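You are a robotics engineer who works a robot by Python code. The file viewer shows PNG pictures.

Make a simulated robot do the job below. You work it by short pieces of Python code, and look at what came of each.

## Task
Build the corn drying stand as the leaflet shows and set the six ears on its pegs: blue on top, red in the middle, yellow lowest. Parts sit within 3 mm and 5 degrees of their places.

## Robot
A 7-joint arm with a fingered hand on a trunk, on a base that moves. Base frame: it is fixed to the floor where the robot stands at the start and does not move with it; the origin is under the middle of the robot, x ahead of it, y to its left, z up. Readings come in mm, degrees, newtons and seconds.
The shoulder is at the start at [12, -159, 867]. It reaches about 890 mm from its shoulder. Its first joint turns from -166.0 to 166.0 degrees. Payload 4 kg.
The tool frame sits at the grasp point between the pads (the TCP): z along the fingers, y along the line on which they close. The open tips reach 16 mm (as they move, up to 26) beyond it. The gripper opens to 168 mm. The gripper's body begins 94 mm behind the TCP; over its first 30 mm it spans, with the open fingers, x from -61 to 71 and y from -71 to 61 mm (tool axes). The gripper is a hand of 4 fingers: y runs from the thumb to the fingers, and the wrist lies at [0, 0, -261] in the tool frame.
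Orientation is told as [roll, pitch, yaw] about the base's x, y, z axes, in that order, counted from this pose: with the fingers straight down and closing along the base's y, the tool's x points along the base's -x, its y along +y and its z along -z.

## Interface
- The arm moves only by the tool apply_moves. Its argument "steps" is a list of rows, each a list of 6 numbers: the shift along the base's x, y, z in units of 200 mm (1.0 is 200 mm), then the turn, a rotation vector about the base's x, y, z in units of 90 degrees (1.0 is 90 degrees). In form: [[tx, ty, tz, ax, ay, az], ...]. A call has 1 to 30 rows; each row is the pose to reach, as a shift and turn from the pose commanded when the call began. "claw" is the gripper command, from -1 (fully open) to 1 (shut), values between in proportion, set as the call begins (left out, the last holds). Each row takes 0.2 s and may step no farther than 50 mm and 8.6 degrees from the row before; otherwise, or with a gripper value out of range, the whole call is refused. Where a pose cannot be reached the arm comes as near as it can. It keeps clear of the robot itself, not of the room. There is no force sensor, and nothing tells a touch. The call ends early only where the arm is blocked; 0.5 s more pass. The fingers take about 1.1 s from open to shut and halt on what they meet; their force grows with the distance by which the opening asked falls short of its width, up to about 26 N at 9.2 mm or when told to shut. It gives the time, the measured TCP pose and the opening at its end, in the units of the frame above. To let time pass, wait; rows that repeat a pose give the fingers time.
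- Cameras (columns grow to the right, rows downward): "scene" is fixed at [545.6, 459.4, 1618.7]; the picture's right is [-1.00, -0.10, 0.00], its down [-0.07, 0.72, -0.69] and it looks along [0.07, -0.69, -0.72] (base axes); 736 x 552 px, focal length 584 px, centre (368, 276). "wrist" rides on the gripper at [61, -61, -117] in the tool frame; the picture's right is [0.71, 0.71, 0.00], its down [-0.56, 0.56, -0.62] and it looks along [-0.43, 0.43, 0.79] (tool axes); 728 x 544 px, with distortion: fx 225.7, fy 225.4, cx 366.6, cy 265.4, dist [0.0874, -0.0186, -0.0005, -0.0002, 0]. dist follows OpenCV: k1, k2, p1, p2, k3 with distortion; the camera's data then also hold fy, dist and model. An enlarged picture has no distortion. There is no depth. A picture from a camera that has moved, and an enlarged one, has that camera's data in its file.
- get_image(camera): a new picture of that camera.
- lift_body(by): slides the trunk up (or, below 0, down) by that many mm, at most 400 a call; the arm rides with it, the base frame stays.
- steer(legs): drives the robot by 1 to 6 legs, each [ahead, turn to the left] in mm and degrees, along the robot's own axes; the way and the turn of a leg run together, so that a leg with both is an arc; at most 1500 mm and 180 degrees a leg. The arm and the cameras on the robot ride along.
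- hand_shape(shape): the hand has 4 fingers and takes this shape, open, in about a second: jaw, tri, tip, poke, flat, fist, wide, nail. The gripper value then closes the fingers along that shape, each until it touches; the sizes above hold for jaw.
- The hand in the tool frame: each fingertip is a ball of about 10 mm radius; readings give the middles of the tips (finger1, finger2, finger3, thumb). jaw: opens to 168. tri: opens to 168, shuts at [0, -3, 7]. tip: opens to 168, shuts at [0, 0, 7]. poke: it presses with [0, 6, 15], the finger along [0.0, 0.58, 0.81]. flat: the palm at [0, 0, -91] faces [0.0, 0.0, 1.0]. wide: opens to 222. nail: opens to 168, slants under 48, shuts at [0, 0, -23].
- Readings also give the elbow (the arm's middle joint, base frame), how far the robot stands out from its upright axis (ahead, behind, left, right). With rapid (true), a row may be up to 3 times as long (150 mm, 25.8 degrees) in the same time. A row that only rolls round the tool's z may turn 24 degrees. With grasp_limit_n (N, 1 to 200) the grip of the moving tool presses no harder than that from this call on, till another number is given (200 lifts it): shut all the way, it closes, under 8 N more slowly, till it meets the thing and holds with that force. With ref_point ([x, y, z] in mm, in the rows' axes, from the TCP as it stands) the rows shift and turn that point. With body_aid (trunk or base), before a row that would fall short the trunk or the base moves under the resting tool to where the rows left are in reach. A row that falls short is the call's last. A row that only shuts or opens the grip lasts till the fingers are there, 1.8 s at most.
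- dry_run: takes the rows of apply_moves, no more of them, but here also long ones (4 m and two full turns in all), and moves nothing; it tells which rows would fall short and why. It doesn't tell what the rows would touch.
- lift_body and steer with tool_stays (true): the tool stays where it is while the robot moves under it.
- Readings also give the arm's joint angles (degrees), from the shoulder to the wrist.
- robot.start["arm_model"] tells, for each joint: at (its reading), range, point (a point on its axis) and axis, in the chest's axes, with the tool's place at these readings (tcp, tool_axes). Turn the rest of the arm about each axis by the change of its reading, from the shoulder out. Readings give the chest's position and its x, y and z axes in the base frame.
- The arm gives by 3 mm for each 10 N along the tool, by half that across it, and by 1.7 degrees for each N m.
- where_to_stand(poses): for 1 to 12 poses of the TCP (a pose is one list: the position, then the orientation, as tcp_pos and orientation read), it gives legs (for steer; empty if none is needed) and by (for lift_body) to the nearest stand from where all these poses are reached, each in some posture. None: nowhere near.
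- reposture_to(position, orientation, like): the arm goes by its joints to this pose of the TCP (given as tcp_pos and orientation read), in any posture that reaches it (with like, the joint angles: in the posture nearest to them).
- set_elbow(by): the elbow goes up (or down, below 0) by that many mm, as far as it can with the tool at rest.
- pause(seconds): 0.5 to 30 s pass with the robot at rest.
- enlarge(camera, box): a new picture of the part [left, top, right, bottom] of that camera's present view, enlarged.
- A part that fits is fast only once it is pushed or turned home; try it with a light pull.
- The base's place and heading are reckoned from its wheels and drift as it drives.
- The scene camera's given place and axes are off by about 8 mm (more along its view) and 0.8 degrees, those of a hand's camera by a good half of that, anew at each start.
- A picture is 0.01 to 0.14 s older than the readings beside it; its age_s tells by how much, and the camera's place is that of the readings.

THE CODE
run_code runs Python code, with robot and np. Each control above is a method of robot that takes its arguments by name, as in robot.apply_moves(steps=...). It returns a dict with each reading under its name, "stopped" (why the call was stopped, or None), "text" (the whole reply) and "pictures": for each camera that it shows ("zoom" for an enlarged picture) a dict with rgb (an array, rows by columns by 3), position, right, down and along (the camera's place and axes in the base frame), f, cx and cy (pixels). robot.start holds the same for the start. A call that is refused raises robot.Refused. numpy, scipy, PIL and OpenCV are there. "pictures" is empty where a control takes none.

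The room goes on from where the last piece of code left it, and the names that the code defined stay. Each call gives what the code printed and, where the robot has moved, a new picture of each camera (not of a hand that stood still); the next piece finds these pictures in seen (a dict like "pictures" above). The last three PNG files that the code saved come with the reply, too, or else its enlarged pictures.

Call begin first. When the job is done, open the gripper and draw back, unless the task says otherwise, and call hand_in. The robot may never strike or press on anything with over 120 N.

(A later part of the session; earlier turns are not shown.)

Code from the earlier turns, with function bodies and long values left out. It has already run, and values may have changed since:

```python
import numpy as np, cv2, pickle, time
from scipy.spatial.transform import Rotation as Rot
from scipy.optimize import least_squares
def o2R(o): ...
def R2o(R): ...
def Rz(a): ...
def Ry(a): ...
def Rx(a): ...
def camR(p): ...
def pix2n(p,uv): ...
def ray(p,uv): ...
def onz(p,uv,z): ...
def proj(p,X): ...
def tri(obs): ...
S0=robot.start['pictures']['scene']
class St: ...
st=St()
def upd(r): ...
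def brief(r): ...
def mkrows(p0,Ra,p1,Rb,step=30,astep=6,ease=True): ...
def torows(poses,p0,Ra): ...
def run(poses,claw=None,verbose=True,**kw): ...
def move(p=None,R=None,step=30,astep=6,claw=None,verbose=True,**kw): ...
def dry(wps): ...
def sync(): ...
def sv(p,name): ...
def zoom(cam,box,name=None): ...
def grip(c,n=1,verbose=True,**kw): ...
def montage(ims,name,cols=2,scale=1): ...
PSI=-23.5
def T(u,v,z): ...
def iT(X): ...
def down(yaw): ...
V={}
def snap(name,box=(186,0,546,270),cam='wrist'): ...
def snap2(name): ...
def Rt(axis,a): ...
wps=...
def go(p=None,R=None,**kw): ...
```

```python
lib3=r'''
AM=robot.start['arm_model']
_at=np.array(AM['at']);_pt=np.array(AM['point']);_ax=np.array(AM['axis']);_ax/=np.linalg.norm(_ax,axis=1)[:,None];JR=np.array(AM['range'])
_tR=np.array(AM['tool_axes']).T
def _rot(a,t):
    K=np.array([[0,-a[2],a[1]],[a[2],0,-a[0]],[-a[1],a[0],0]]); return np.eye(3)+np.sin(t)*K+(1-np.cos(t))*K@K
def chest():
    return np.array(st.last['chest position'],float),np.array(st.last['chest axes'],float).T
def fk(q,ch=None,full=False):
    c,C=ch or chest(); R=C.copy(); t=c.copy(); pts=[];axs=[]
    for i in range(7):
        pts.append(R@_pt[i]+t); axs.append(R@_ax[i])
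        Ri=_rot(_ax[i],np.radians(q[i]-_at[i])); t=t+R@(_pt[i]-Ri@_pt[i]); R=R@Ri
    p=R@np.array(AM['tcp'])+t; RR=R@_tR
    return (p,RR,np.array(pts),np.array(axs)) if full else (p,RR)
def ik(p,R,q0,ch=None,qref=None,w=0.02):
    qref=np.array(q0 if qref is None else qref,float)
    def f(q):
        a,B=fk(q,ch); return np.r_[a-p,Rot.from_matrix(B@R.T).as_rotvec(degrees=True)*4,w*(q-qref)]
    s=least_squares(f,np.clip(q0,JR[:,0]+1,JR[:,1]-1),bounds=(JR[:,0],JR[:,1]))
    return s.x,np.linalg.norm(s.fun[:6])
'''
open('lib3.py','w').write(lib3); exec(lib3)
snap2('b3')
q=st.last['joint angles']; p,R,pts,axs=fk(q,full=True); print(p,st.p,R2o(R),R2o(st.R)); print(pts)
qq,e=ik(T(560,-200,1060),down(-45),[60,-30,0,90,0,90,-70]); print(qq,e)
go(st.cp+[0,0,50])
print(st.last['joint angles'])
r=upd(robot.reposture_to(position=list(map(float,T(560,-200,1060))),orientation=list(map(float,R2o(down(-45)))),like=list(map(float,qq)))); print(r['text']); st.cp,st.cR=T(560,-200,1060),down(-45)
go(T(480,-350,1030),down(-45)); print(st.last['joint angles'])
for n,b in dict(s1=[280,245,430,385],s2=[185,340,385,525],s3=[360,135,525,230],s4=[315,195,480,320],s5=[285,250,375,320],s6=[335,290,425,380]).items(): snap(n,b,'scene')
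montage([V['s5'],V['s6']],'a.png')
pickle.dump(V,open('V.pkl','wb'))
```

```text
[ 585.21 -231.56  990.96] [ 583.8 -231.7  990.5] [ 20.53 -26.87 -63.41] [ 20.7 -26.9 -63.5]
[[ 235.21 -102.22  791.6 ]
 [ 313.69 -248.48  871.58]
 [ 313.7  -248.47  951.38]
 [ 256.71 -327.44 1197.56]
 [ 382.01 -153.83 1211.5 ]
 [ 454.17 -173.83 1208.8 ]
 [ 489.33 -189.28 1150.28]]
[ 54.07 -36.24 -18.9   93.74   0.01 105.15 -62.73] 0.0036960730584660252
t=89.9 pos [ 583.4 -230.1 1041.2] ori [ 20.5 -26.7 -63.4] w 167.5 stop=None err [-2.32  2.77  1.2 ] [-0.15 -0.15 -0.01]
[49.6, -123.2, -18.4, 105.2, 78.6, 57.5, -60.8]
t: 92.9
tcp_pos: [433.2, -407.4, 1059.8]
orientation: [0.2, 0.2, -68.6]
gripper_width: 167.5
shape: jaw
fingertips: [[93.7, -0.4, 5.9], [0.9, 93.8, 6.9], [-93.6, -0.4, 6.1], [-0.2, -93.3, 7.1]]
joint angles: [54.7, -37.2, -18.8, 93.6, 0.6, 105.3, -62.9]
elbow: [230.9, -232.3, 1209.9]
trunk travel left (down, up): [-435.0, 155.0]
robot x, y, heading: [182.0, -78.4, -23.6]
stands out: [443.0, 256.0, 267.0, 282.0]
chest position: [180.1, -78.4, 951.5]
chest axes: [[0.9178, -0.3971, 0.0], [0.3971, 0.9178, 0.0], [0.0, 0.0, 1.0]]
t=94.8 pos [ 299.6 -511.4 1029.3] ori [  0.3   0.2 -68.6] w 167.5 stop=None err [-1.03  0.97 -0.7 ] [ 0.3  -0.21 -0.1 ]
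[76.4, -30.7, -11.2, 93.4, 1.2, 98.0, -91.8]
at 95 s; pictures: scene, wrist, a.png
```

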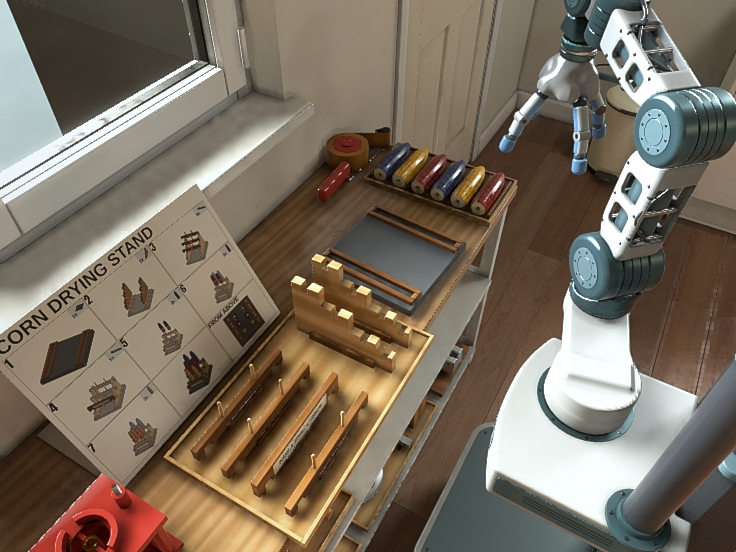

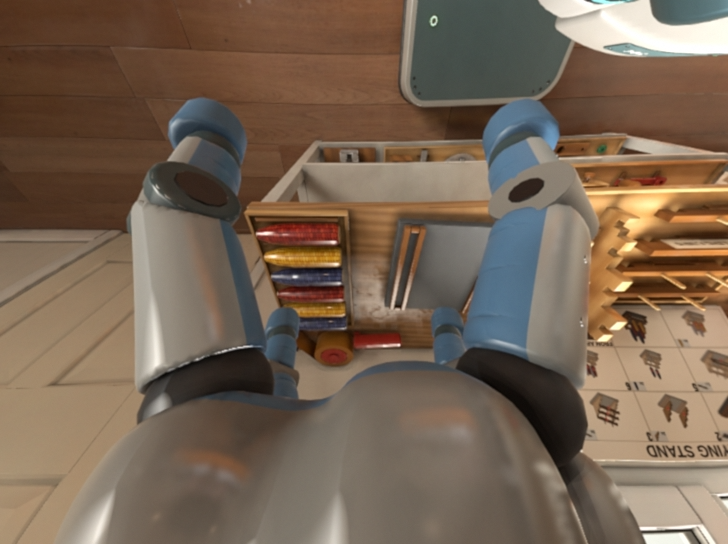

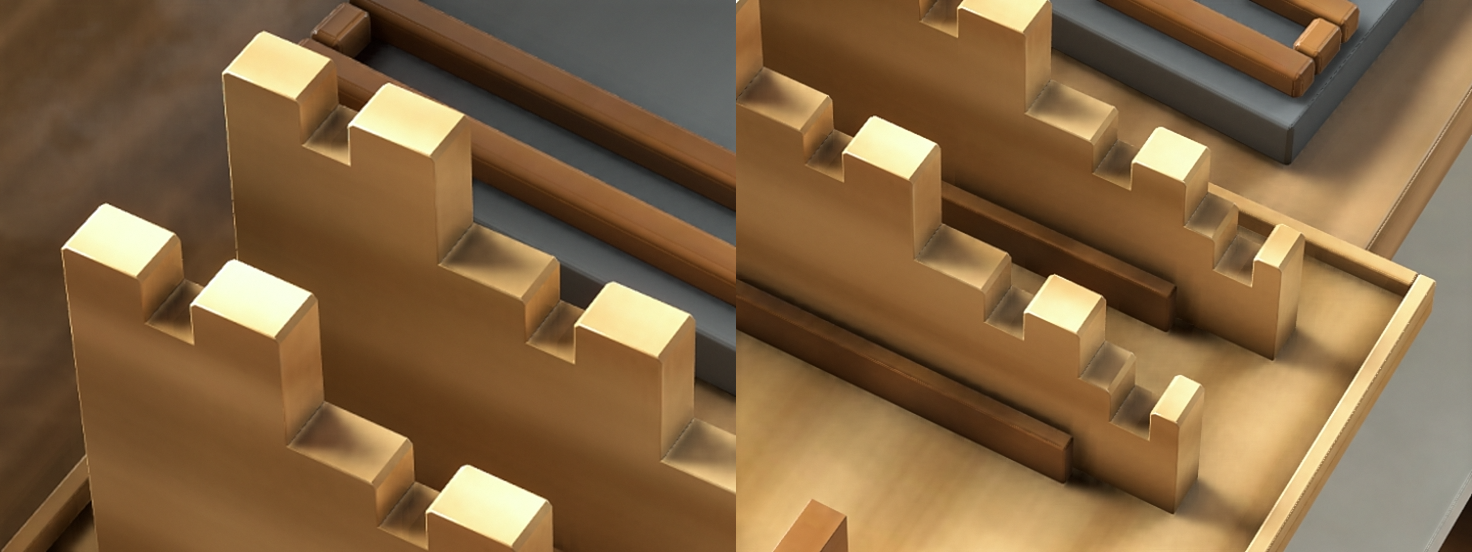

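```python
OBS=[]
def add(view,off,name,pts,order):
    for o,pt in zip(order.split(),pts): OBS.append((view,name+o,np.array(pt,float)-off))
def addp(view,off,d):
    for k,pt in d.items(): OBS.append((view,k,np.array(pt,float)-off))
o='mp pp pm mm'  # (u sign, v sign)
f=(0,543)
add('a2u',f,'B1',[(533,567),(596,567),(586,634),(527,634)],o);add('a2u',f,'B2',[(421,568),(489,568),(484,635),(419,635)],o)
add('a2u',f,'B3',[(253,591),(312,591),(314,648),(257,648)],o);add('a2u',f,'B4',[(137,608),(178,608),(186,658),(146,658)],o)
add('a2u',f,'A1',[(501,803),(553,803),(546,848),(496,848)],o);add('a2u',f,'A2',[(411,804),(467,804),(464,849),(409,849)],o)
add('a2u',f,'A3',[(273,795),(323,795),(324,835),(276,835)],o);add('a2u',f,'A4',[(172,789),(208,789),(213,825),(179,825)],o)
f=(728,1086)
add('a3l',f,'B1',[(1197,1385),(1236,1385),(1235,1408),(1197,1408)],o);add('a3l',f,'B2',[(1128,1385),(1170,1385),(1169,1408),(1128,1408)],o)
add('a3l',f,'B3',[(1021,1349),(1061,1349),(1062,1370),(1023,1370)],o)
add('a3l',f,'A1',[(1186,1472),(1221,1472),(1219,1490),(1185,1490)],o);add('a3l',f,'A2',[(1125,1472),(1162,1472),(1161,1490),(1125,1490)],o)
o='mm mp pp pm'; f=(728,543)
add('a5l',f,'A1',[(1043,844),(1075,844),(1074,872),(1044,872)],o);add('a5l',f,'A2',[(1039,782),(1074,782),(1074,818),(1041,818)],o);add('a5l',f,'A3',[(1036,626),(1071,626),(1071,673),(1038,673)],o)
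add('a5l',f,'B1',[(1171,843),(1203,843),(1200,872),(1169,872)],o);add('a5l',f,'B2',[(1176,782),(1211,782),(1207,818),(1173,818)],o);add('a5l',f,'B3',[(1180,625),(1215,625),(1211,672),(1177,672)],o)
f=(0,543)
add('a5u',f,'A3',[(314,942),(346,942),(346,982),(316,982)],o);add('a5u',f,'A4',[(312,804),(343,804),(343,843),(314,843)],o)
add('a5u',f,'B3',[(443,941),(474,941),(472,981),(441,981)],o);add('a5u',f,'B4',[(445,803),(476,803),(474,842),(443,842)],o)
f=(0,0)
add('b1u',f,'A4',[(231,97),(277,97),(284,150),(241,150)],o);add('b1u',f,'B4',[(422,97),(467,97),(461,149),(418,149)],o)
add('b1u',f,'A3',[(257,309),(293,309),(297,345),(263,345)],o);add('b1u',f,'B3',[(411,309),(447,309),(442,345),(408,345)],o)
add('b1u',f,'A2',[(276,459),(307,459),(310,479),(281,479)],o);add('b1u',f,'B2',[(403,458),(433,458),(430,479),(401,479)],o)
o='pm mm mp pp'; f=(728,0)
add('a7l',f,'A1',[(937,360),(975,360),(977,379),(940,379)],o);add('a7l',f,'A2',[(998,360),(1037,360),(1038,379),(999,379)],o);add('a7l',f,'A3',[(1102,320),(1138,320),(1137,338),(1102,338)],o)
add('a7l',f,'B1',[(953,435),(986,435),(987,450),(955,450)],o);add('a7l',f,'B2',[(1007,435),(1042,435),(1042,450),(1008,450)],o)
f=(0,543)
add('a8u',f,'A1',[(150,850),(200,850),(204,891),(157,891)],o);add('a8u',f,'A2',[(233,849),(286,849),(289,890),(238,890)],o);add('a8u',f,'A3',[(374,835),(421,835),(420,871),(374,871)],o);add('a8u',f,'A4',[(486,822),(521,822),(517,856),(483,856)],o)
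add('a8u',f,'B1',[(183,999),(224,999),(227,1028),(188,1028)],o);add('a8u',f,'B2',[(254,998),(298,998),(299,1027),(257,1027)],o);add('a8u',f,'B3',[(374,971),(414,971),(414,998),(374,998)],o);add('a8u',f,'B4',[(473,948),(502,948),(500,975),(470,975)],o)
f=(0,0)
add('s1',f,'A1',[(217,35),(253,51),(234,71),(197,55)],o);add('s1',f,'A2',[(280,61),(319,77),(300,99),(260,82)],o);add('s1',f,'A3',[(391,160),(431,177),(414,199),(373,181)],o);add('s1',f,'A4',[(502,259),(534,273),(517,295),(485,281)],o)
add('s1',f,'B1',[(139,121),(175,137),(153,158),(116,142)],o);add('s1',f,'B2',[(203,149),(243,167),(222,190),(181,172)],o);add('s1',f,'B3',[(319,252),(360,270),(341,295),(299,276)],o);add('s1',f,'B4',[(434,353),(466,369),(448,392),(415,377)],o)
addp('a3u',(0,1086),dict(R1p=(85,1152),R1m=(139,1379),R2p=(369,1150),R2m=(369,1379),R3p=(511,1150),R3m=(484,1378)))
addp('a4u',(0,0),dict(R1m=(279,206),R1p=(457,206),R2m=(298,453),R2p=(438,453)))
addp('a4l',(728,0),dict(R2m=(1018,144),R2p=(1175,144),R3m=(1027,238),R3p=(1166,238)))
addp('a9u',(0,1086),dict(R3m=(215,1340),R3p=(241,1509),R2m=(340,1339),R2p=(344,1510),R1m=(586,1338),R1p=(549,1508)))
addp('s2',(0,0),dict(R3m=(267,77),R3p=(171,189),R2m=(355,122),R2p=(260,238),R1m=(540,217),R1p=(453,345)))
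addp('s3',(0,0),dict(E6=(90,240),E5=(173,270),E4=(257,299),E3=(343,328),E2=(434,360),E1=(527,392)))
addp('a1l',(728,0),dict(E1=(972,305),E2=(1039,305),E3=(1106,305),E4=(1173,305),E5=(1240,305),E6=(1308,305)))
addp('a2l',(728,543),dict(E1=(994,988),E2=(1049,988),E3=(1103,988),E4=(1157,988),E5=(1212,988)))
addp('s4',(0,0),dict(K1b=(261,60),K1f=(634,218),K2b=(55,256),K2f=(445,442)))
addp('a1u',(0,0),dict(K2f=(176,75),K2b=(618,117),K1f=(214,438),K1b=(526,458)))
addp('a6u',(0,1086),dict(K1f=(207,1323),K2f=(535,1351)))
addp('a6l',(728,1086),dict(K1b=(951,1356),K2b=(1203,1371)))
addp('a7u',(0,0),dict(K1b=(92,37),K1f=(550,80),K2b=(155,418),K2f=(477,440)))
def posekey(v): return v[:2] if V[v]['cam']=='wrist' else 'S'
def corr(p,he=None,dp=None):
    # he: 6 (rot deg, trans mm) in camera frame; dp: 6 in world frame
    R=camR(p); U,_,Wt=np.linalg.svd(R); R=U@Wt; o=np.array(p['position'],float)
    if he is not None: o=o+R@he[3:]; R=R@Rot.from_rotvec(he[:3],degrees=True).as_matrix()
    if dp is not None: o=o+dp[3:]; R=Rot.from_rotvec(dp[:3],degrees=True).as_matrix()@R
    q=dict(p); q['position']=o; q['right'],q['down'],q['along']=R.T; return q
names=sorted({n for _,n,_ in OBS}); keys=sorted({posekey(v) for v,_,_ in OBS}-{'S'})
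X0=np.array([tri([(V[v],uv) for v,n,uv in OBS if n==nm])[0] for nm in names])
byv={}
for v,n,uv in OBS: byv.setdefault(v,[]).append((names.index(n),uv))
def unpack(x): return x[:6],x[6:12],x[12:12+6*len(keys)].reshape(-1,6),x[12+6*len(keys):].reshape(-1,3)
def res(x):
    he,sc,dp,X=unpack(x); r=[]
    for v,l in byv.items():
        c=corr(V[v],sc) if posekey(v)=='S' else corr(V[v],he,dp[keys.index(posekey(v))])
        r.append(((proj(c,X[[i for i,_ in l]])-np.array([u for _,u in l]))/1.2).ravel())
    r+= [he/[.5,.5,.5,4,4,4],sc/[1.5,1.5,1.5,20,20,20],(dp/[.12,.12,.12,.8,.8,.8]).ravel()]
    return np.concatenate(r)
s=least_squares(res,np.r_[np.zeros(12+6*len(keys)),X0.ravel()],loss='soft_l1')
HE,SC,DP,X=unpack(s.x); print('rms',np.sqrt(np.mean(s.fun**2))); print(HE,SC); print(keys); print(DP)
cov=np.linalg.inv(s.jac.T@s.jac); print(np.sqrt(np.diag(cov))[:12])
PT={n:x for n,x in zip(names,X)}
for n in names: print(n,iT(PT[n]))
```

```text
rms 0.5769609017495555
[ 0.13  0.3   0.03  0.49  0.33 -0.14] [  0.43   0.01  -0.93  -2.8    4.8  -10.54]
['a1', 'a2', 'a3', 'a4', 'a5', 'a6', 'a7', 'a8', 'a9', 'b1']
[[ 0.03 -0.02  0.03  0.06 -0.14 -0.37]
 [ 0.05  0.04  0.01 -0.62  0.27  0.29]
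 [-0.01  0.   -0.07 -0.02 -0.   -0.92]
 [ 0.05 -0.03 -0.    0.16  0.52  0.48]
 [-0.04 -0.13  0.02  0.88 -0.02 -0.08]
 [-0.02  0.    0.02 -0.11 -0.06  0.6 ]
 [ 0.03  0.   -0.02  0.11  0.43 -0.2 ]
 [-0.05  0.04 -0.   -0.13 -0.46  0.38]
 [ 0.    0.02  0.02 -0.25 -0.16  0.47]
 [-0.01  0.04 -0.02  0.07 -0.34 -1.43]]
[0.11 0.14 0.12 0.73 1.32 1.48 0.16 0.15 0.15 2.96 3.24 3.5 ]
A1mm [756.23  16.19 882.24]
A1mp [756.37  31.93 882.28]
A1pm [776.67  16.06 882.16]
A1pp [776.94  31.74 881.98]
A2mm [720.48  15.9  882.54]
A2mp [720.54  31.77 882.26]
A2pm [742.27  15.77 881.99]
A2pp [742.49  31.61 881.75]
A3mm [661.11  15.58 847.35]
A3mp [661.09  31.09 847.06]
A3pm [682.89  15.33 846.65]
A3pp [683.01  30.9  846.36]
A4mm [606.3   14.9  811.71]
A4mp [606.17  30.56 811.91]
A4pm [623.54  14.72 810.87]
A4pp [623.55  30.42 810.82]
B1mm [756.65  80.87 882.33]
B1mp [756.57  96.52 882.31]
B1pm [776.64  80.97 882.19]
B1pp [776.58  96.66 882.09]
B2mm [720.38  80.56 882.12]
B2mp [720.59  96.3  881.82]
B2pm [742.11  80.65 881.92]
B2pp [742.08  96.52 881.68]
B3mm [660.51  80.12 847.2 ]
B3mp [660.52  95.72 847.03]
B3pm [682.27  80.4  846.55]
B3pp [682.39  96.22 846.3 ]
B4mm [605.77  79.86 811.84]
B4mp [605.6   95.39 812.24]
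B4pm [622.69  79.89 811.26]
B4pp [622.7   95.97 811.27]
E1 [ 609.77 -398.78  767.91]
E2 [ 661.74 -397.55  768.96]
E3 [ 713.13 -394.75  771.67]
E4 [ 764.28 -395.65  770.58]
E5 [ 816.11 -397.11  769.24]
E6 [ 867.72 -396.46  770.33]
K1b [ 815.41 -268.84  773.56]
K1f [ 599.81 -255.1   773.66]
K2b [827.91 -90.27 773.29]
K2f [612.08 -76.12 774.07]
R1m [584.29 240.46 813.13]
R1p [583.77 324.23 813.16]
R2m [703.53 240.86 814.01]
R2p [703.36 324.93 814.19]
R3m [763.41 241.36 813.83]
R3p [763.15 325.04 813.23]
at 95 s; pictures: none, as the robot has not moved
```

```python
def C(v):
    p=V[v] if isinstance(v,str) else v
    if p['cam']=='scene': return corr(p,SC)
    if isinstance(v,str) and v[:2] in keys: return corr(p,HE,DP[keys.index(v[:2])])
    return corr(p,HE)
def onplane(p,uv,P0,n):
    d=ray(p,uv); o=p['position']; return o+d*((P0-o)@n/(d@n))[:,None]
nB=Rz(0.4)@T(0,1,0); PB=T(690,96.2,800)
print(iT(onplane(C('s1'),[(140,334),(512,508)],PB,nB)))
print(iT(onplane(C('s5'),[(62,249),(136,277),(145,324),(194,344),(191,305),(277,339),(287,444),(374,483),(381,527),(427,514)],PB,nB)))
print(iT(onplane(C('s6'),np.array([(804,163),(844,181),(843,152),(912,180),(917,257),(983,292),(986,321),(1023,339),(1024,310),(1077,336),(1079,378),(1109,393),(1112,421),(1150,440),(1151,414),(1176,424),(1174,513)])-[736,0],PB,nB)))
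print('holder',iT(onplane(C('s1'),[(188,345),(444,463),(443,488)],PB+T(0,6.5,0),nB)))
zoom('scene',[275,470,335,520],'a.png'); V['s7']=zoom('scene',[275,460,355,520],'a.png');V['s8']=zoom('scene',[215,430,305,500],'b.png');V['s9']=zoom('scene',[290,360,380,430],'c.png')
```

```text
[[776.13  96.8  748.02]
 [571.52  95.37 748.25]]
[[776.68  96.81 881.23]
 [756.76  96.67 882.69]
 [755.6   96.66 868.05]
 [742.48  96.57 868.59]
 [742.32  96.57 881.35]
 [719.79  96.41 882.54]
 [719.14  96.4  848.27]
 [696.25  96.24 848.18]
 [694.98  96.23 833.87]
 [682.55  96.15 845.62]]
[[696.14  96.24 833.88]
 [682.63  96.15 833.86]
 [682.58  96.15 846.66]
 [659.75  95.99 847.88]
 [658.55  95.98 814.17]
 [636.57  95.83 811.85]
 [635.53  95.82 799.03]
 [623.22  95.73 798.53]
 [623.05  95.73 812.13]
 [605.74  95.61 811.25]
 [604.63  95.6  792.29]
 [594.78  95.54 791.71]
 [593.41  95.53 779.19]
 [580.91  95.44 778.5 ]
 [581.08  95.44 790.91]
 [573.03  95.38 791.59]
 [571.73  95.37 748.71]]
holder [[742.51 103.07 767.36]
 [603.82 102.1  768.44]
 [603.92 102.1  749.  ]]
at 95 s; pictures: a.png, b.png, c.png
```

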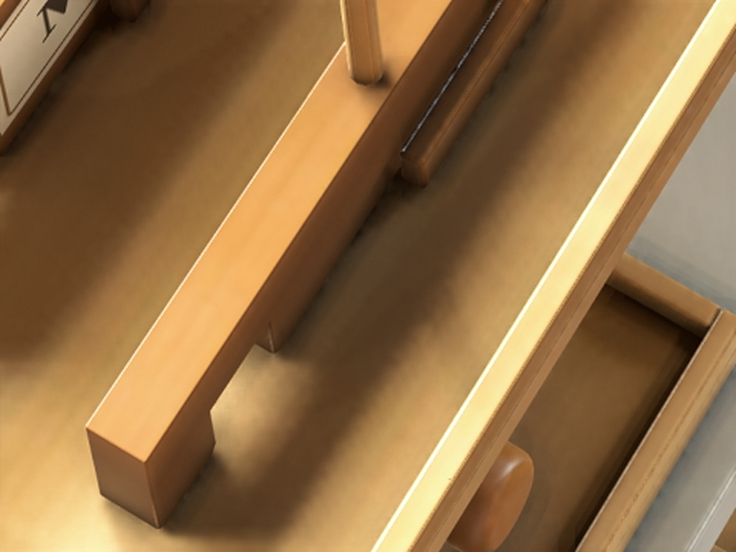

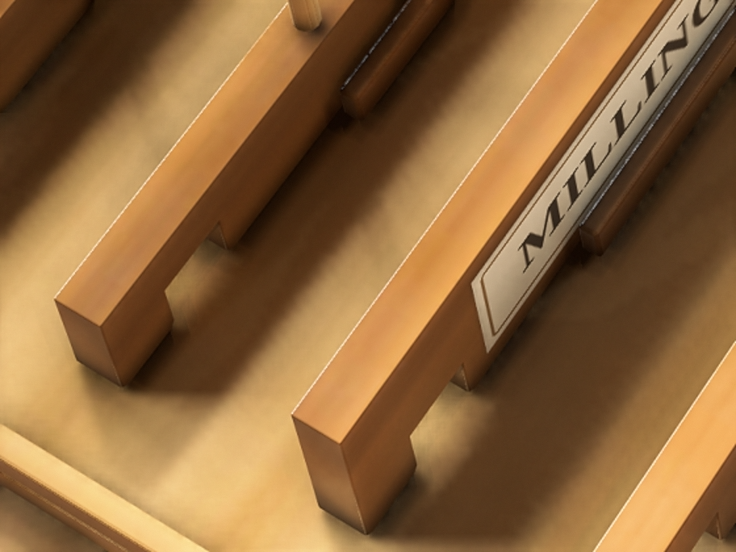

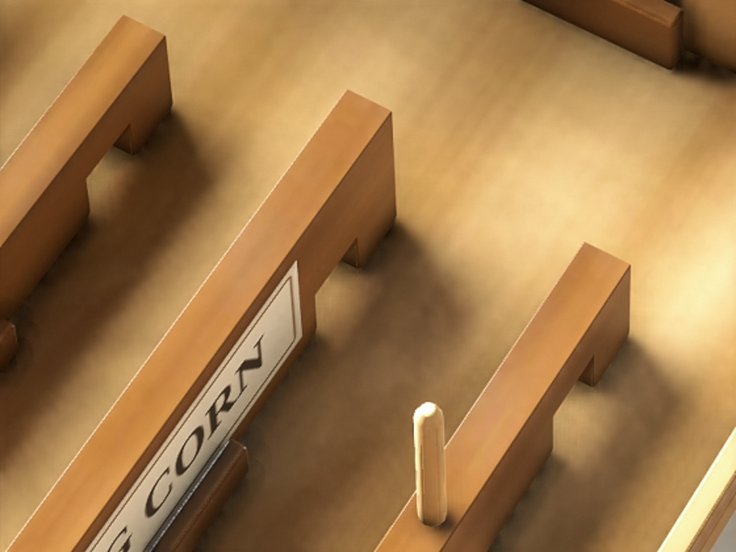

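```python
ZT=748.3
def tz(v,pts,z): return iT(onz(C(v),pts,z))
print('R1 floor',tz('s7',[(100,493),(160,528),(215,452),(273,352)],ZT), tz('s9',[(630,338),(594,386),(553,451)],ZT))
print('R2,S floor',tz('s8',[(78,362),(122,387),(172,322),(226,250),(319,505),(367,534),(415,467),(468,390)],ZT), tz('s9',[(173,104),(132,153),(88,214),(396,218),(358,267),(316,328)],ZT))
def height(v,bot,top):
    c=C(v); b=onz(c,[bot],ZT)[0]; d=ray(c,[top])[0]; o=c['position']
    t=((b-o)[:2]@d[:2])/(d[:2]@d[:2]); return (o+t*d)[2]
print(height('s7',(160,528),(147,461)),height('s7',(100,493),(86,428)),height('s7',(215,452),(210,412)),height('s9',(630,338),(630,265)),height('s9',(594,386),(594,357)),height('s9',(553,451),(554,414)))
print('sign',height('s8',(367,534),(341,443)),height('s8',(415,467),(410,436)),height('s9',(396,218),(391,112)))
for v,pts in [('s7',[(86,428),(147,461)]),('s9',[(584,243),(630,265),(125,15),(165,36)]),('s8',[(55,300),(100,326)])]: print(v,tz(v,pts,775.5))
for v,pts in [('s9',[(348,91),(391,112)]),('s8',[(293,415),(341,443)])]: print(v,tz(v,pts,786))
def overlay(c,segs,name=None,col=(0,255,0),img=None,th=1):
    im=(c['rgb'] if img is None else img).copy()
    for a,b in segs:
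        P=np.linspace(a,b,2 if c.get('dist') is None else 8)
        if (((P-c['position'])@c['along'])<5).any(): continue
        u=np.round(proj(c,P)*16).clip(-1e6,1e6).astype(np.int32)
        cv2.polylines(im,[u],False,col,th,cv2.LINE_AA,4)
    if name: sv(im,name)
    return im
V['s10']=zoom('scene',[385,270,445,320],'a.png');V['s11']=zoom('scene',[430,225,480,265],'b.png');V['s12']=zoom('scene',[355,200,405,240],'c.png')
```

```text
R1 floor [[589.38 396.61 748.3 ]
 [577.69 396.4  748.3 ]
 [577.03 381.72 748.3 ]
 [578.21 363.14 748.3 ]] [[577.8  168.79 748.3 ]
 [578.58 183.17 748.3 ]
 [578.19 201.41 748.3 ]]
R2,S floor [[708.41 397.38 748.3 ]
 [697.56 397.07 748.3 ]
 [697.63 381.45 748.3 ]
 [697.94 363.89 748.3 ]
 [649.25 396.69 748.3 ]
 [637.71 396.63 748.3 ]
 [637.74 381.23 748.3 ]
 [638.14 363.33 748.3 ]] [[698.48 167.84 748.3 ]
 [699.06 183.6  748.3 ]
 [698.41 202.03 748.3 ]
 [638.4  168.27 748.3 ]
 [638.92 183.39 748.3 ]
 [638.56 201.25 748.3 ]]
774.5798513899358 773.6630480990573 763.733698195873 777.1170853569852 759.9555958221608 763.248389858306
sign 788.1892043705964 761.5737566890824 789.2837960110265
s7 [[588.76 397.14 775.5 ]
 [577.35 396.62 775.5 ]]
s9 [[589.93 168.22 775.5 ]
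 [578.6  168.04 775.5 ]
 [709.22 168.22 775.5 ]
 [698.27 168.48 775.5 ]]
s8 [[708.16 397.61 775.5 ]
 [697.2  397.4  775.5 ]]
s9 [[650.78 166.47 786.  ]
 [639.74 166.42 786.  ]]
s8 [[649.73 396.16 786.  ]
 [638.58 396.   786.  ]]
at 95 s; pictures: a.png, b.png, c.png
```

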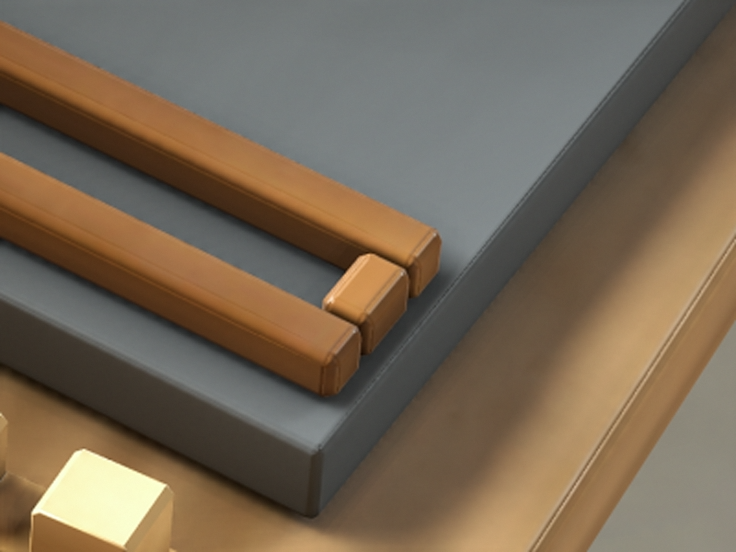

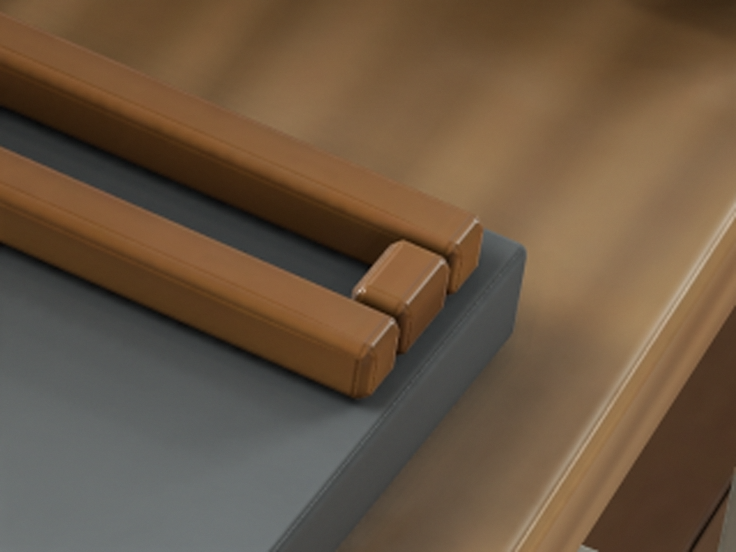

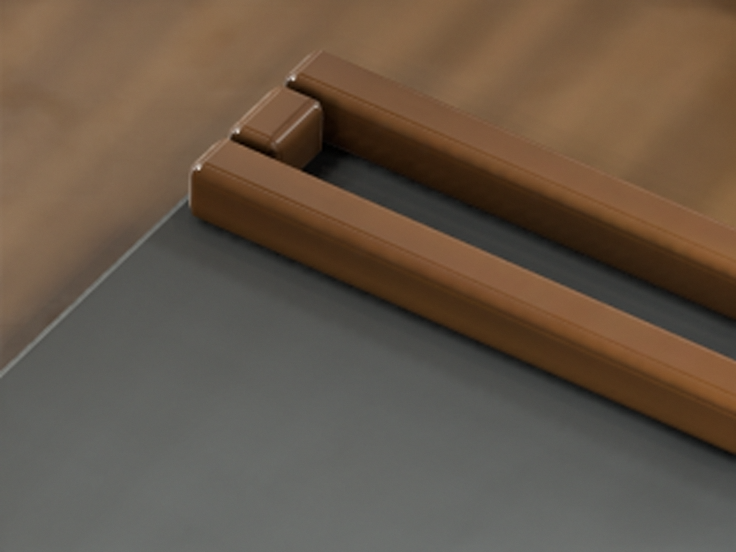

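```python
lib4=r'''
from scipy.ndimage import map_coordinates
def extr(prof,t,axis='y'):
    # profile in (a,z); extruded +-t/2 along axis
    def P(a,z,s): return [a,s*t/2,z] if axis=='y' else [s*t/2,a,z]
    E=[]
    for i,(a,z) in enumerate(prof):
        b,w=prof[(i+1)%len(prof)]
        for s in (-1,1): E.append([P(a,z,s),P(b,w,s)])
        E.append([P(a,z,-1),P(a,z,1)])
    return E
def boxedges(lo,hi):
    E=[]
    for ax in range(3):
        o=[i for i in range(3) if i!=ax]
        for a in (lo,hi):
            for b in (lo,hi):
                p=[0,0,0];p[o[0]]=a[o[0]];p[o[1]]=b[o[1]];q=list(p);p[ax]=lo[ax];q[ax]=hi[ax];E.append([p,q])
    return E
class Model:
    def __init__(s,E,B): s.E=np.array(E,float); s.B=np.array(B,float)
def panel_model(L=102.3,t=16,lev=(134,99,64,43.5),nc=(75.2,15.2,-44.8,-86.8),stp=(45.2,-14.8,-69),nw=13.2,nd=13.7):
    pr=[(-L,0),(L,0)]; ends=[L]+list(stp)+[-L]; B=[]
    for i in range(4):
        pr+=[(ends[i],lev[i]),(nc[i]+nw/2,lev[i]),(nc[i]+nw/2,lev[i]-nd),(nc[i]-nw/2,lev[i]-nd),(nc[i]-nw/2,lev[i]),(ends[i+1],lev[i])]
        B+=[[(ends[i+1],-t/2,0),(L,t/2,lev[i]-nd)],[(nc[i]+nw/2,-t/2,0),(ends[i],t/2,lev[i])],[(ends[i+1],-t/2,0),(nc[i]-nw/2,t/2,lev[i])]]
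    return Model(extr(pr,t),B)
def rail_model(h=27.5,L=114.3,t=11.3,nc=90,nw=18.3,nd=13.7,pegs=True):
    pr=[(-L,0),(-nc-nw/2,0),(-nc-nw/2,nd),(-nc+nw/2,nd),(-nc+nw/2,0),(nc-nw/2,0),(nc-nw/2,nd),(nc+nw/2,nd),(nc+nw/2,0),(L,0),(L,h),(-L,h)]
    B=[[(-t/2,-L,nd),(t/2,L,h)],[(-t/2,-nc+nw/2,0),(t/2,nc-nw/2,h)],[(-t/2,-L,0),(t/2,-nc-nw/2,h)],[(-t/2,nc+nw/2,0),(t/2,L,h)]]
    if pegs: B+=[[(-4,s*42-4,h),(4,s*42+4,h+41)] for s in (-1,1)]
    return Model(extr(pr,t,'x'),B)
def base_model(a=116,b=118,th=15,sl=103.3,sw=9,wt=12,wh=12,eb=9.5,sc=90):
    B=[[(-a,-b,-th),(a,b,0)]]
    for s in (-1,1):
        B+=[[(-sl-eb,s*sc+sw,0),(sl+eb,s*sc+sw+wt,wh)],[(-sl-eb,s*sc-sw-wt,0),(sl+eb,s*sc-sw,wh)],[(sl,s*sc-sw,0),(sl+eb,s*sc+sw,wh)],[(-sl-eb,s*sc-sw,0),(-sl,s*sc+sw,wh)]]
    E=[]
    for lo,hi in B: E+=boxedges(lo,hi)
    return Model(E,B)
def hidden(P,o,objs,eps=0.25):
    h=np.zeros(len(P),bool)
    for m,p,R in objs:
        a=(P-p)@R; d=(o-p)@R-a; d[np.abs(d)<1e-9]=1e-9
        for lo,hi in m.B:
            t0=(lo+eps-a)/d; t1=(hi-eps-a)/d
            tn=np.minimum(t0,t1).max(1); tf=np.maximum(t0,t1).min(1)
            h|=(tn<tf)&(tf>0)&(tn<1)
    return h
def knuckle(r,z,r0=49,z0=-95,l1=53,l2=59):
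    d=np.hypot(r-r0,z-z0); d=min(d,l1+l2-1e-3); a=np.arctan2(r-r0,z-z0)+np.arccos((l1*l1+d*d-l2*l2)/(2*l1*d))
    return r0+l1*np.sin(a),z0+l1*np.cos(a)
def hand_caps(p,R,tips):
    caps=[]
    for t,e in zip(tips,[(1,0),(0,1),(-1,0),(0,-1)]):
        e=np.array(e,float); r=np.dot(t[:2],e); kr,kz=knuckle(r,t[2])
        K=np.r_[e*kr,kz]; B0=np.r_[e*49,-95]
        caps+=[(p+R@np.array(t),p+R@K,12.),(p+R@K,p+R@B0,14.)]
    caps.append((p+R@np.array([0,0,-135.]),p+R@np.array([0,0,-260.]),55.))
    return caps
def hid_caps(P,o,caps):
    h=np.zeros(len(P),bool); D=P-o; Ln=np.linalg.norm(D,axis=1); D=D/Ln[:,None]
    for a,b,r in caps:
        for c in np.linspace(a,b,12):
            t=np.clip(D@(c-o),0,Ln); h|=np.linalg.norm(o+D*t[:,None]-c,axis=1)<r
    return h
def samples(m,ds=3.,end=1.8):
    idx=[];ts=[]
    for i,(a,b) in enumerate(m.E):
        l=np.linalg.norm(b-a)
        if l<2*end+1: continue
        n=max(1,int((l-2*end)/ds)); ts+=list((end+(np.arange(n)+.5)/n*(l-2*end))/l); idx+=[i]*n
    return np.array(idx),np.array(ts)
def spts(m,p,R,idx,ts):
    a=m.E[idx,0];b=m.E[idx,1]; d=(b-a)/np.linalg.norm(b-a,axis=1)[:,None]
    return (a+(b-a)*ts[:,None])@R.T+p,d@R.T
def visible(c,P,objs):
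    ok=((P-c['position'])@c['along'])>10
    u=proj(c,P); H,W=c['rgb'].shape[:2]
    ok&=(u[:,0]>8)&(u[:,0]<W-8)&(u[:,1]>8)&(u[:,1]<H-8)
    ok&=~hidden(P,c['position'],objs)
    if 'caps' in c: ok&=~hid_caps(P,c['position'],c['caps'])
    return ok
def findedge(c,u,n,rng):
    if 'lab' not in c: c['lab']=cv2.GaussianBlur(cv2.cvtColor(c['rgb'],cv2.COLOR_RGB2LAB).astype(np.float32),(0,0),0.7)
    s=np.arange(-rng-1,rng+1.01,.5); tg=np.c_[-n[:,1],n[:,0]]
    pr=0
    for k in (-2,0,2):
        q=u[:,None]+n[:,None]*s[None,:,None]+tg[:,None]*k-0.5
        pr=pr+np.stack([map_coordinates(c['lab'][...,j],[q[...,1],q[...,0]],order=1,mode='nearest') for j in range(3)],-1)/3
    g=np.linalg.norm((pr[:,4:]-pr[:,:-4])*[1,1.5,1.5],axis=2)/2; s2=s[2:-2]
    gw=g*np.exp(-.5*(s2/(rng*0.9))**2); k=gw.argmax(1); ok=(k>0)&(k<len(s2)-1); k=k.clip(1,len(s2)-2); i=np.arange(len(k))
    a,b,d=g[i,k-1],g[i,k],g[i,k+1]; off=np.clip(.5*(a-d)/np.minimum(a-2*b+d,-1e-6),-1,1)*.5
    return s2[k]+off,b,ok&(b>2.0)
def fit(cams,fn,x0,sig,others=(),rngs=(3.,2.,1.2,1.0),ds=3.,verbose=True):
    x0=np.array(x0,float);x=x0.copy();sig=np.array(sig,float)
    m,p,R=fn(x); idx,ts=samples(m,ds)
    for rg in rngs:
        m,p,R=fn(x); P,D=spts(m,p,R,idx,ts); M=[]
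        for c in cams:
            ok=np.where(visible(c,P,[(m,p,R)]+list(others)))[0]
            if len(ok)<3: M.append(None); continue
            u=proj(c,P[ok]); t=proj(c,P[ok]+D[ok])-u; ln=np.linalg.norm(t,axis=1); n=np.c_[-t[:,1],t[:,0]]/ln[:,None]
            ppm=c['f']/((P[ok]-c['position'])@c['along']); 
            off,g,k=findedge(c,u,n,max(2,round(rg*np.median(ppm)))); k&=ln>0.25*ppm
            M.append((ok[k],(u+n*off[:,None])[k],n[k],(np.minimum(g/8,1)/ppm)[k]) if k.sum()>2 else None)
        def parts(x):
            m,p,R=fn(x); P,_=spts(m,p,R,idx,ts)
            return [np.zeros(0) if mm is None else ((proj(c,P[mm[0]])-mm[1])*mm[2]).sum(1)*mm[3]/0.4 for c,mm in zip(cams,M)]
        s=least_squares(lambda x:np.concatenate(parts(x)+[(x-x0)/sig]),x,loss='soft_l1'); x=s.x
    if verbose: print('fit',x,'n,med(mm):',[(len(r),round(float(np.median(np.abs(r))*.4),2)) for r in parts(x) if len(r)])
    return x
def draw(c,objs,occl=(),cols=((0,255,0),(255,0,255),(0,255,255),(255,0,0))):
    im=c['rgb'].copy()
    for j,(m,p,R) in enumerate(objs):
        idx,ts=samples(m,1.5,0.1); P,_=spts(m,p,R,idx,ts); ok=visible(c,P,list(objs)+list(occl))
        if ok.any():
            for u in proj(c,P[ok])-0.5: cv2.circle(im,(int(round(u[0]*16)),int(round(u[1]*16))),10,cols[j%len(cols)],-1,cv2.LINE_AA,4)
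    return im
def pose6(x): return T(*x[:3]),Rz(PSI)@Rot.from_euler('xyz',x[3:6],degrees=True).as_matrix()
def to6(p,R): return np.r_[iT(p),Rot.from_matrix(Rz(-PSI)@R).as_euler('xyz',degrees=True)]
'''
open('lib4.py','w').write(lib4); exec(lib4)
OPEN=[[93.5,0,6.5],[0,93.5,6.5],[-93.5,0,6.5],[0,-93.5,6.5]]
CV={}
for k in V:
    c=C(k)
    if V[k]['cam']=='wrist': c['caps']=hand_caps(*V[k]['tcp'],OPEN if k[0]!='w' else np.array(OPEN)*[.19,.19,1])
    CV[k]=c
PM=panel_model()
xA=np.array([674.1,23.3,748.3,0,0,0.4]); xB=np.array([674,88.1,748.3,0,0,0.4])
pv=[CV[k] for k in ['s1','s5','s6','a2u','a3l','a5u','a5l','a7l','a8u','a8l','b1u']]
def fnp(x): return (panel_model(L=x[6],t=x[7],lev=x[8:12],nc=x[12:16],stp=x[16:19],nw=x[19],nd=x[20]),)+pose6(x)
d0=[102.3,16,134,99,64,43.5,75.2,15.2,-44.8,-86.8,45.2,-14.8,-69,13.2,13.7]
a=fit(pv,fnp,np.r_[xA,d0],[2]*6+[1]*15,others=[(PM,)+pose6(xB)],rngs=(1.5,1,1))
b=fit(pv,fnp,np.r_[xB,d0],[2]*6+[1]*15,others=[(PM,)+pose6(xA)],rngs=(1.5,1,1))
bv=[CV[k] for k in ['s4','s10','s11','s12','a1u','a1l','a2l','a6u','a6l','a7u','a8u','w1','w2','w3']]
def fnb(x): return (base_model(*x[6:]),)+pose6(x)
xb=fit(bv,fnb,[713.8,-172.6,761,0,0,-3.8,116,118,15,103.3,9,12,12,9.5,90],[2]*6+[3]*9,others=[(PM,)+pose6(xA),(PM,)+pose6(xB)])
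montage([draw(CV[k],[fnb(xb)],[fnp(a),fnp(b)]) for k in ['s10','s11','a1u','a6u']],'a.png')
```

```text
fit [674.72  23.23 747.55  -0.05   0.07   0.46 102.44  15.85 135.02  99.85  64.56  44.19  74.53  14.71 -44.97 -86.76  44.6  -14.83 -69.44  13.03  13.99] n,med(mm): [(298, 0.16), (171, 0.1), (167, 0.11), (272, 0.33), (284, 0.32), (240, 0.17), (236, 0.16), (359, 0.35), (304, 0.23), (30, 0.11), (297, 0.17)]
fit [673.94  88.08 749.14  -0.05   0.35   0.46 102.2   15.98 133.77  98.34  62.97  42.4   74.37  14.62 -45.02 -86.68  44.69 -14.72 -69.14  13.12  13.96] n,med(mm): [(350, 0.2), (157, 0.16), (213, 0.18), (278, 0.23), (366, 0.3), (261, 0.22), (242, 0.15), (273, 0.36), (332, 0.27), (329, 0.24), (298, 0.3)]
fit [ 713.91 -172.53  763.14   -0.11   -0.19   -3.84  116.4   118.66   23.34  104.      8.93   10.49    9.58    8.95   89.89] n,med(mm): [(1176, 0.15), (303, 0.26), (213, 0.24), (212, 0.24), (1246, 0.36), (623, 0.25), (1247, 0.17), (1050, 0.2), (879, 0.21), (1134, 0.33), (398, 0.26), (841, 0.48), (776, 0.61), (797, 0.43)]
at 95 s; pictures: a.png
```

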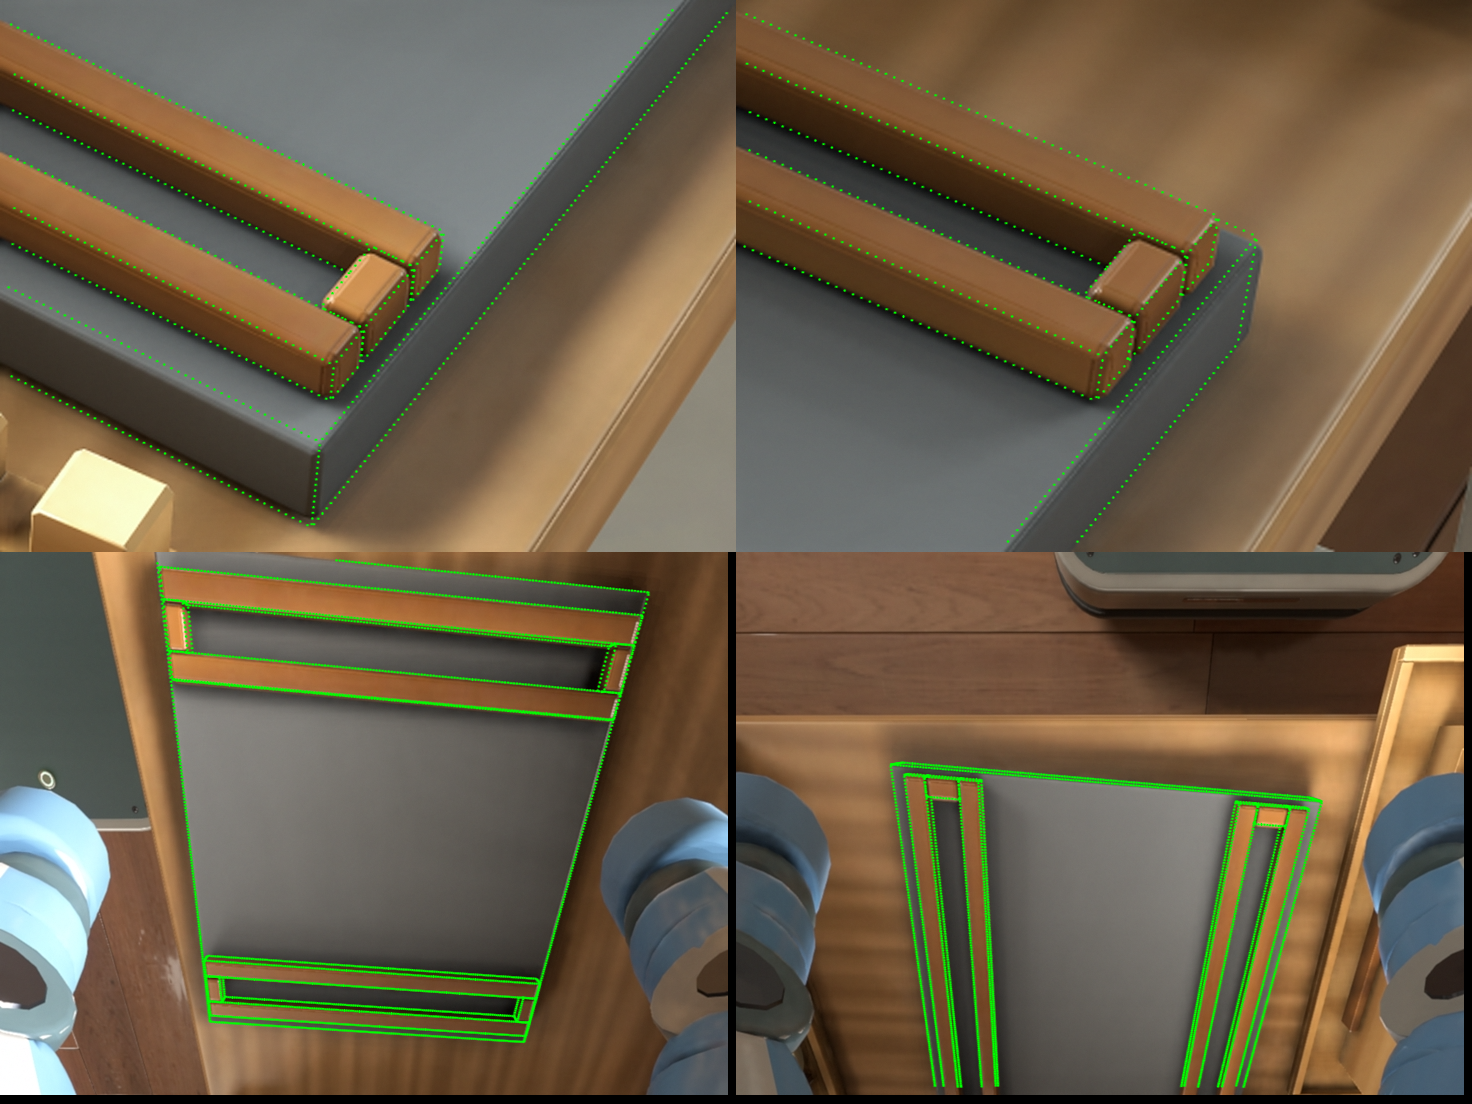

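```python
PM=panel_model(L=102.3,t=16,lev=(134.3,99.1,63.8,43.3),nc=(74.45,14.67,-45,-86.7),stp=(44.6,-14.8,-69.3),nw=13.1,nd=14)
BM=base_model(116.4,118.6,21,103.7,9,10.5,10.2,9.2,89.9)
xb=np.array([713.9,-172.53,762.6,0,0,-3.84]); BASE=(BM,)+pose6(xb)
xA=np.array([674.4,23.25,748.3,0,0,0.46]); xB=np.array([674.2,88.1,748.3,0,0,0.46])
def perr(p,R): return p-st.p, Rot.from_matrix(R@st.R.T).as_rotvec(degrees=True)
def settle(p,R,n=3,tol=0.5,atol=0.15,verbose=True):
    for i in range(n):
        e,ea=perr(p,R)
        if np.linalg.norm(e)<tol and np.linalg.norm(ea)<atol: break
        if np.linalg.norm(e)>6 or np.linalg.norm(ea)>2: print('large error',e,ea); break
        run([(st.cp+e*0.9,Rot.from_rotvec(ea*0.9,degrees=True).as_matrix()@st.cR)]*2,verbose=False)
    e,ea=perr(p,R)
    if verbose: print('settled',i,'rest',iT(e),iT(ea),'cmd-meas',iT(st.cp-st.p))
def goto(p,R,n=3,**kw):
    # move so that the measured pose is p,R
    go(p,R,verbose=False,**kw); settle(p,R,n)
def rel(d,step=10,verbose=True,**kw):
    r=move(st.cp+T(*d),st.cR,step=step,verbose=False,**kw)
    if verbose: print('at',iT(st.p),'cmd-meas',iT(st.cp-st.p),iT(Rot.from_matrix(st.cR@st.R.T).as_rotvec(degrees=True)),'w',r['gripper_width'])
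def wcam(box):
    c=C(zoom('wrist',box)); c['caps']=hand_caps(st.p,st.R,st.last['fingertips']); return c
def scam(P,half=None,box=None):
    if box is None:
        u=proj(corr(S0,SC),P); lo=u.min(0)-(half or 6); hi=u.max(0)+(half or 6)
        box=np.r_[lo,hi].clip(0,[736,552,736,552])
    c=C(zoom('scene',box)); c['caps']=hand_caps(st.p,st.R,st.last['fingertips']); return c
def corners(o): m,p,R=o; return m.E.reshape(-1,3)@R.T+p
def marks(im,c,P,r=None,col=(255,0,0)):
    for X in np.atleast_2d(P):
        u=proj(c,X)[0]-.5; rr=3 if r is None else r*c['f']/((X-c['position'])@c['along'])
        cv2.circle(im,(int(u[0]*16),int(u[1]*16)),int(rr*16),col,1,cv2.LINE_AA,4)
    return im
def tipsW(): return np.array(st.last['fingertips'])@st.R.T+st.p
pA,RA=pose6(xA)
G=pA+RA@np.array([68,0,108.5]); RG=down(45.46)
go(T(640,-100,1000),down(0),claw=0.4)
go(G+[0,0,110],RG)
goto(G+[0,0,52],RG,step=15)
print(st.last['fingertips'],st.last['joint angles'])
cw=wcam((216,90,516,315)); cs=scam(None,box=(265,190,385,310))
montage([marks(draw(c,[(PM,pA,RA),(PM,)+pose6(xB)]),c,tipsW(),10) for c in (cw,cs)],'a.png')
```

```text
t=97.8 pos [ 549.4 -348.1 1001.3] ori [ -0.3   0.2 -23.5] w 50.1 stop=None err [ 2.36 -1.19  1.3 ] [-0.2  0.3  0. ]
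t=100.2 pos [ 690.5 -272.6  964.3] ori [ 0.2  0.  21.7] w 50.2 stop=None err [ 0.19  1.61 -2.5 ] [ 0.19  0.07 -0.26]
settled 2 rest [-0.22 -1.96 -0.4 ] [-0.07 -0.21  0.16] cmd-meas [ 0.3  -0.38 -0.94]
[[35.0, -0.4, 7.2], [0.7, 34.9, 6.5], [-34.4, -0.6, 7.6], [-0.4, -34.6, 7.0]] [35.3, -54.0, 10.6, 92.7, -0.8, 76.8, -115.6]
at 104 s; pictures: scene, wrist, a.png
```

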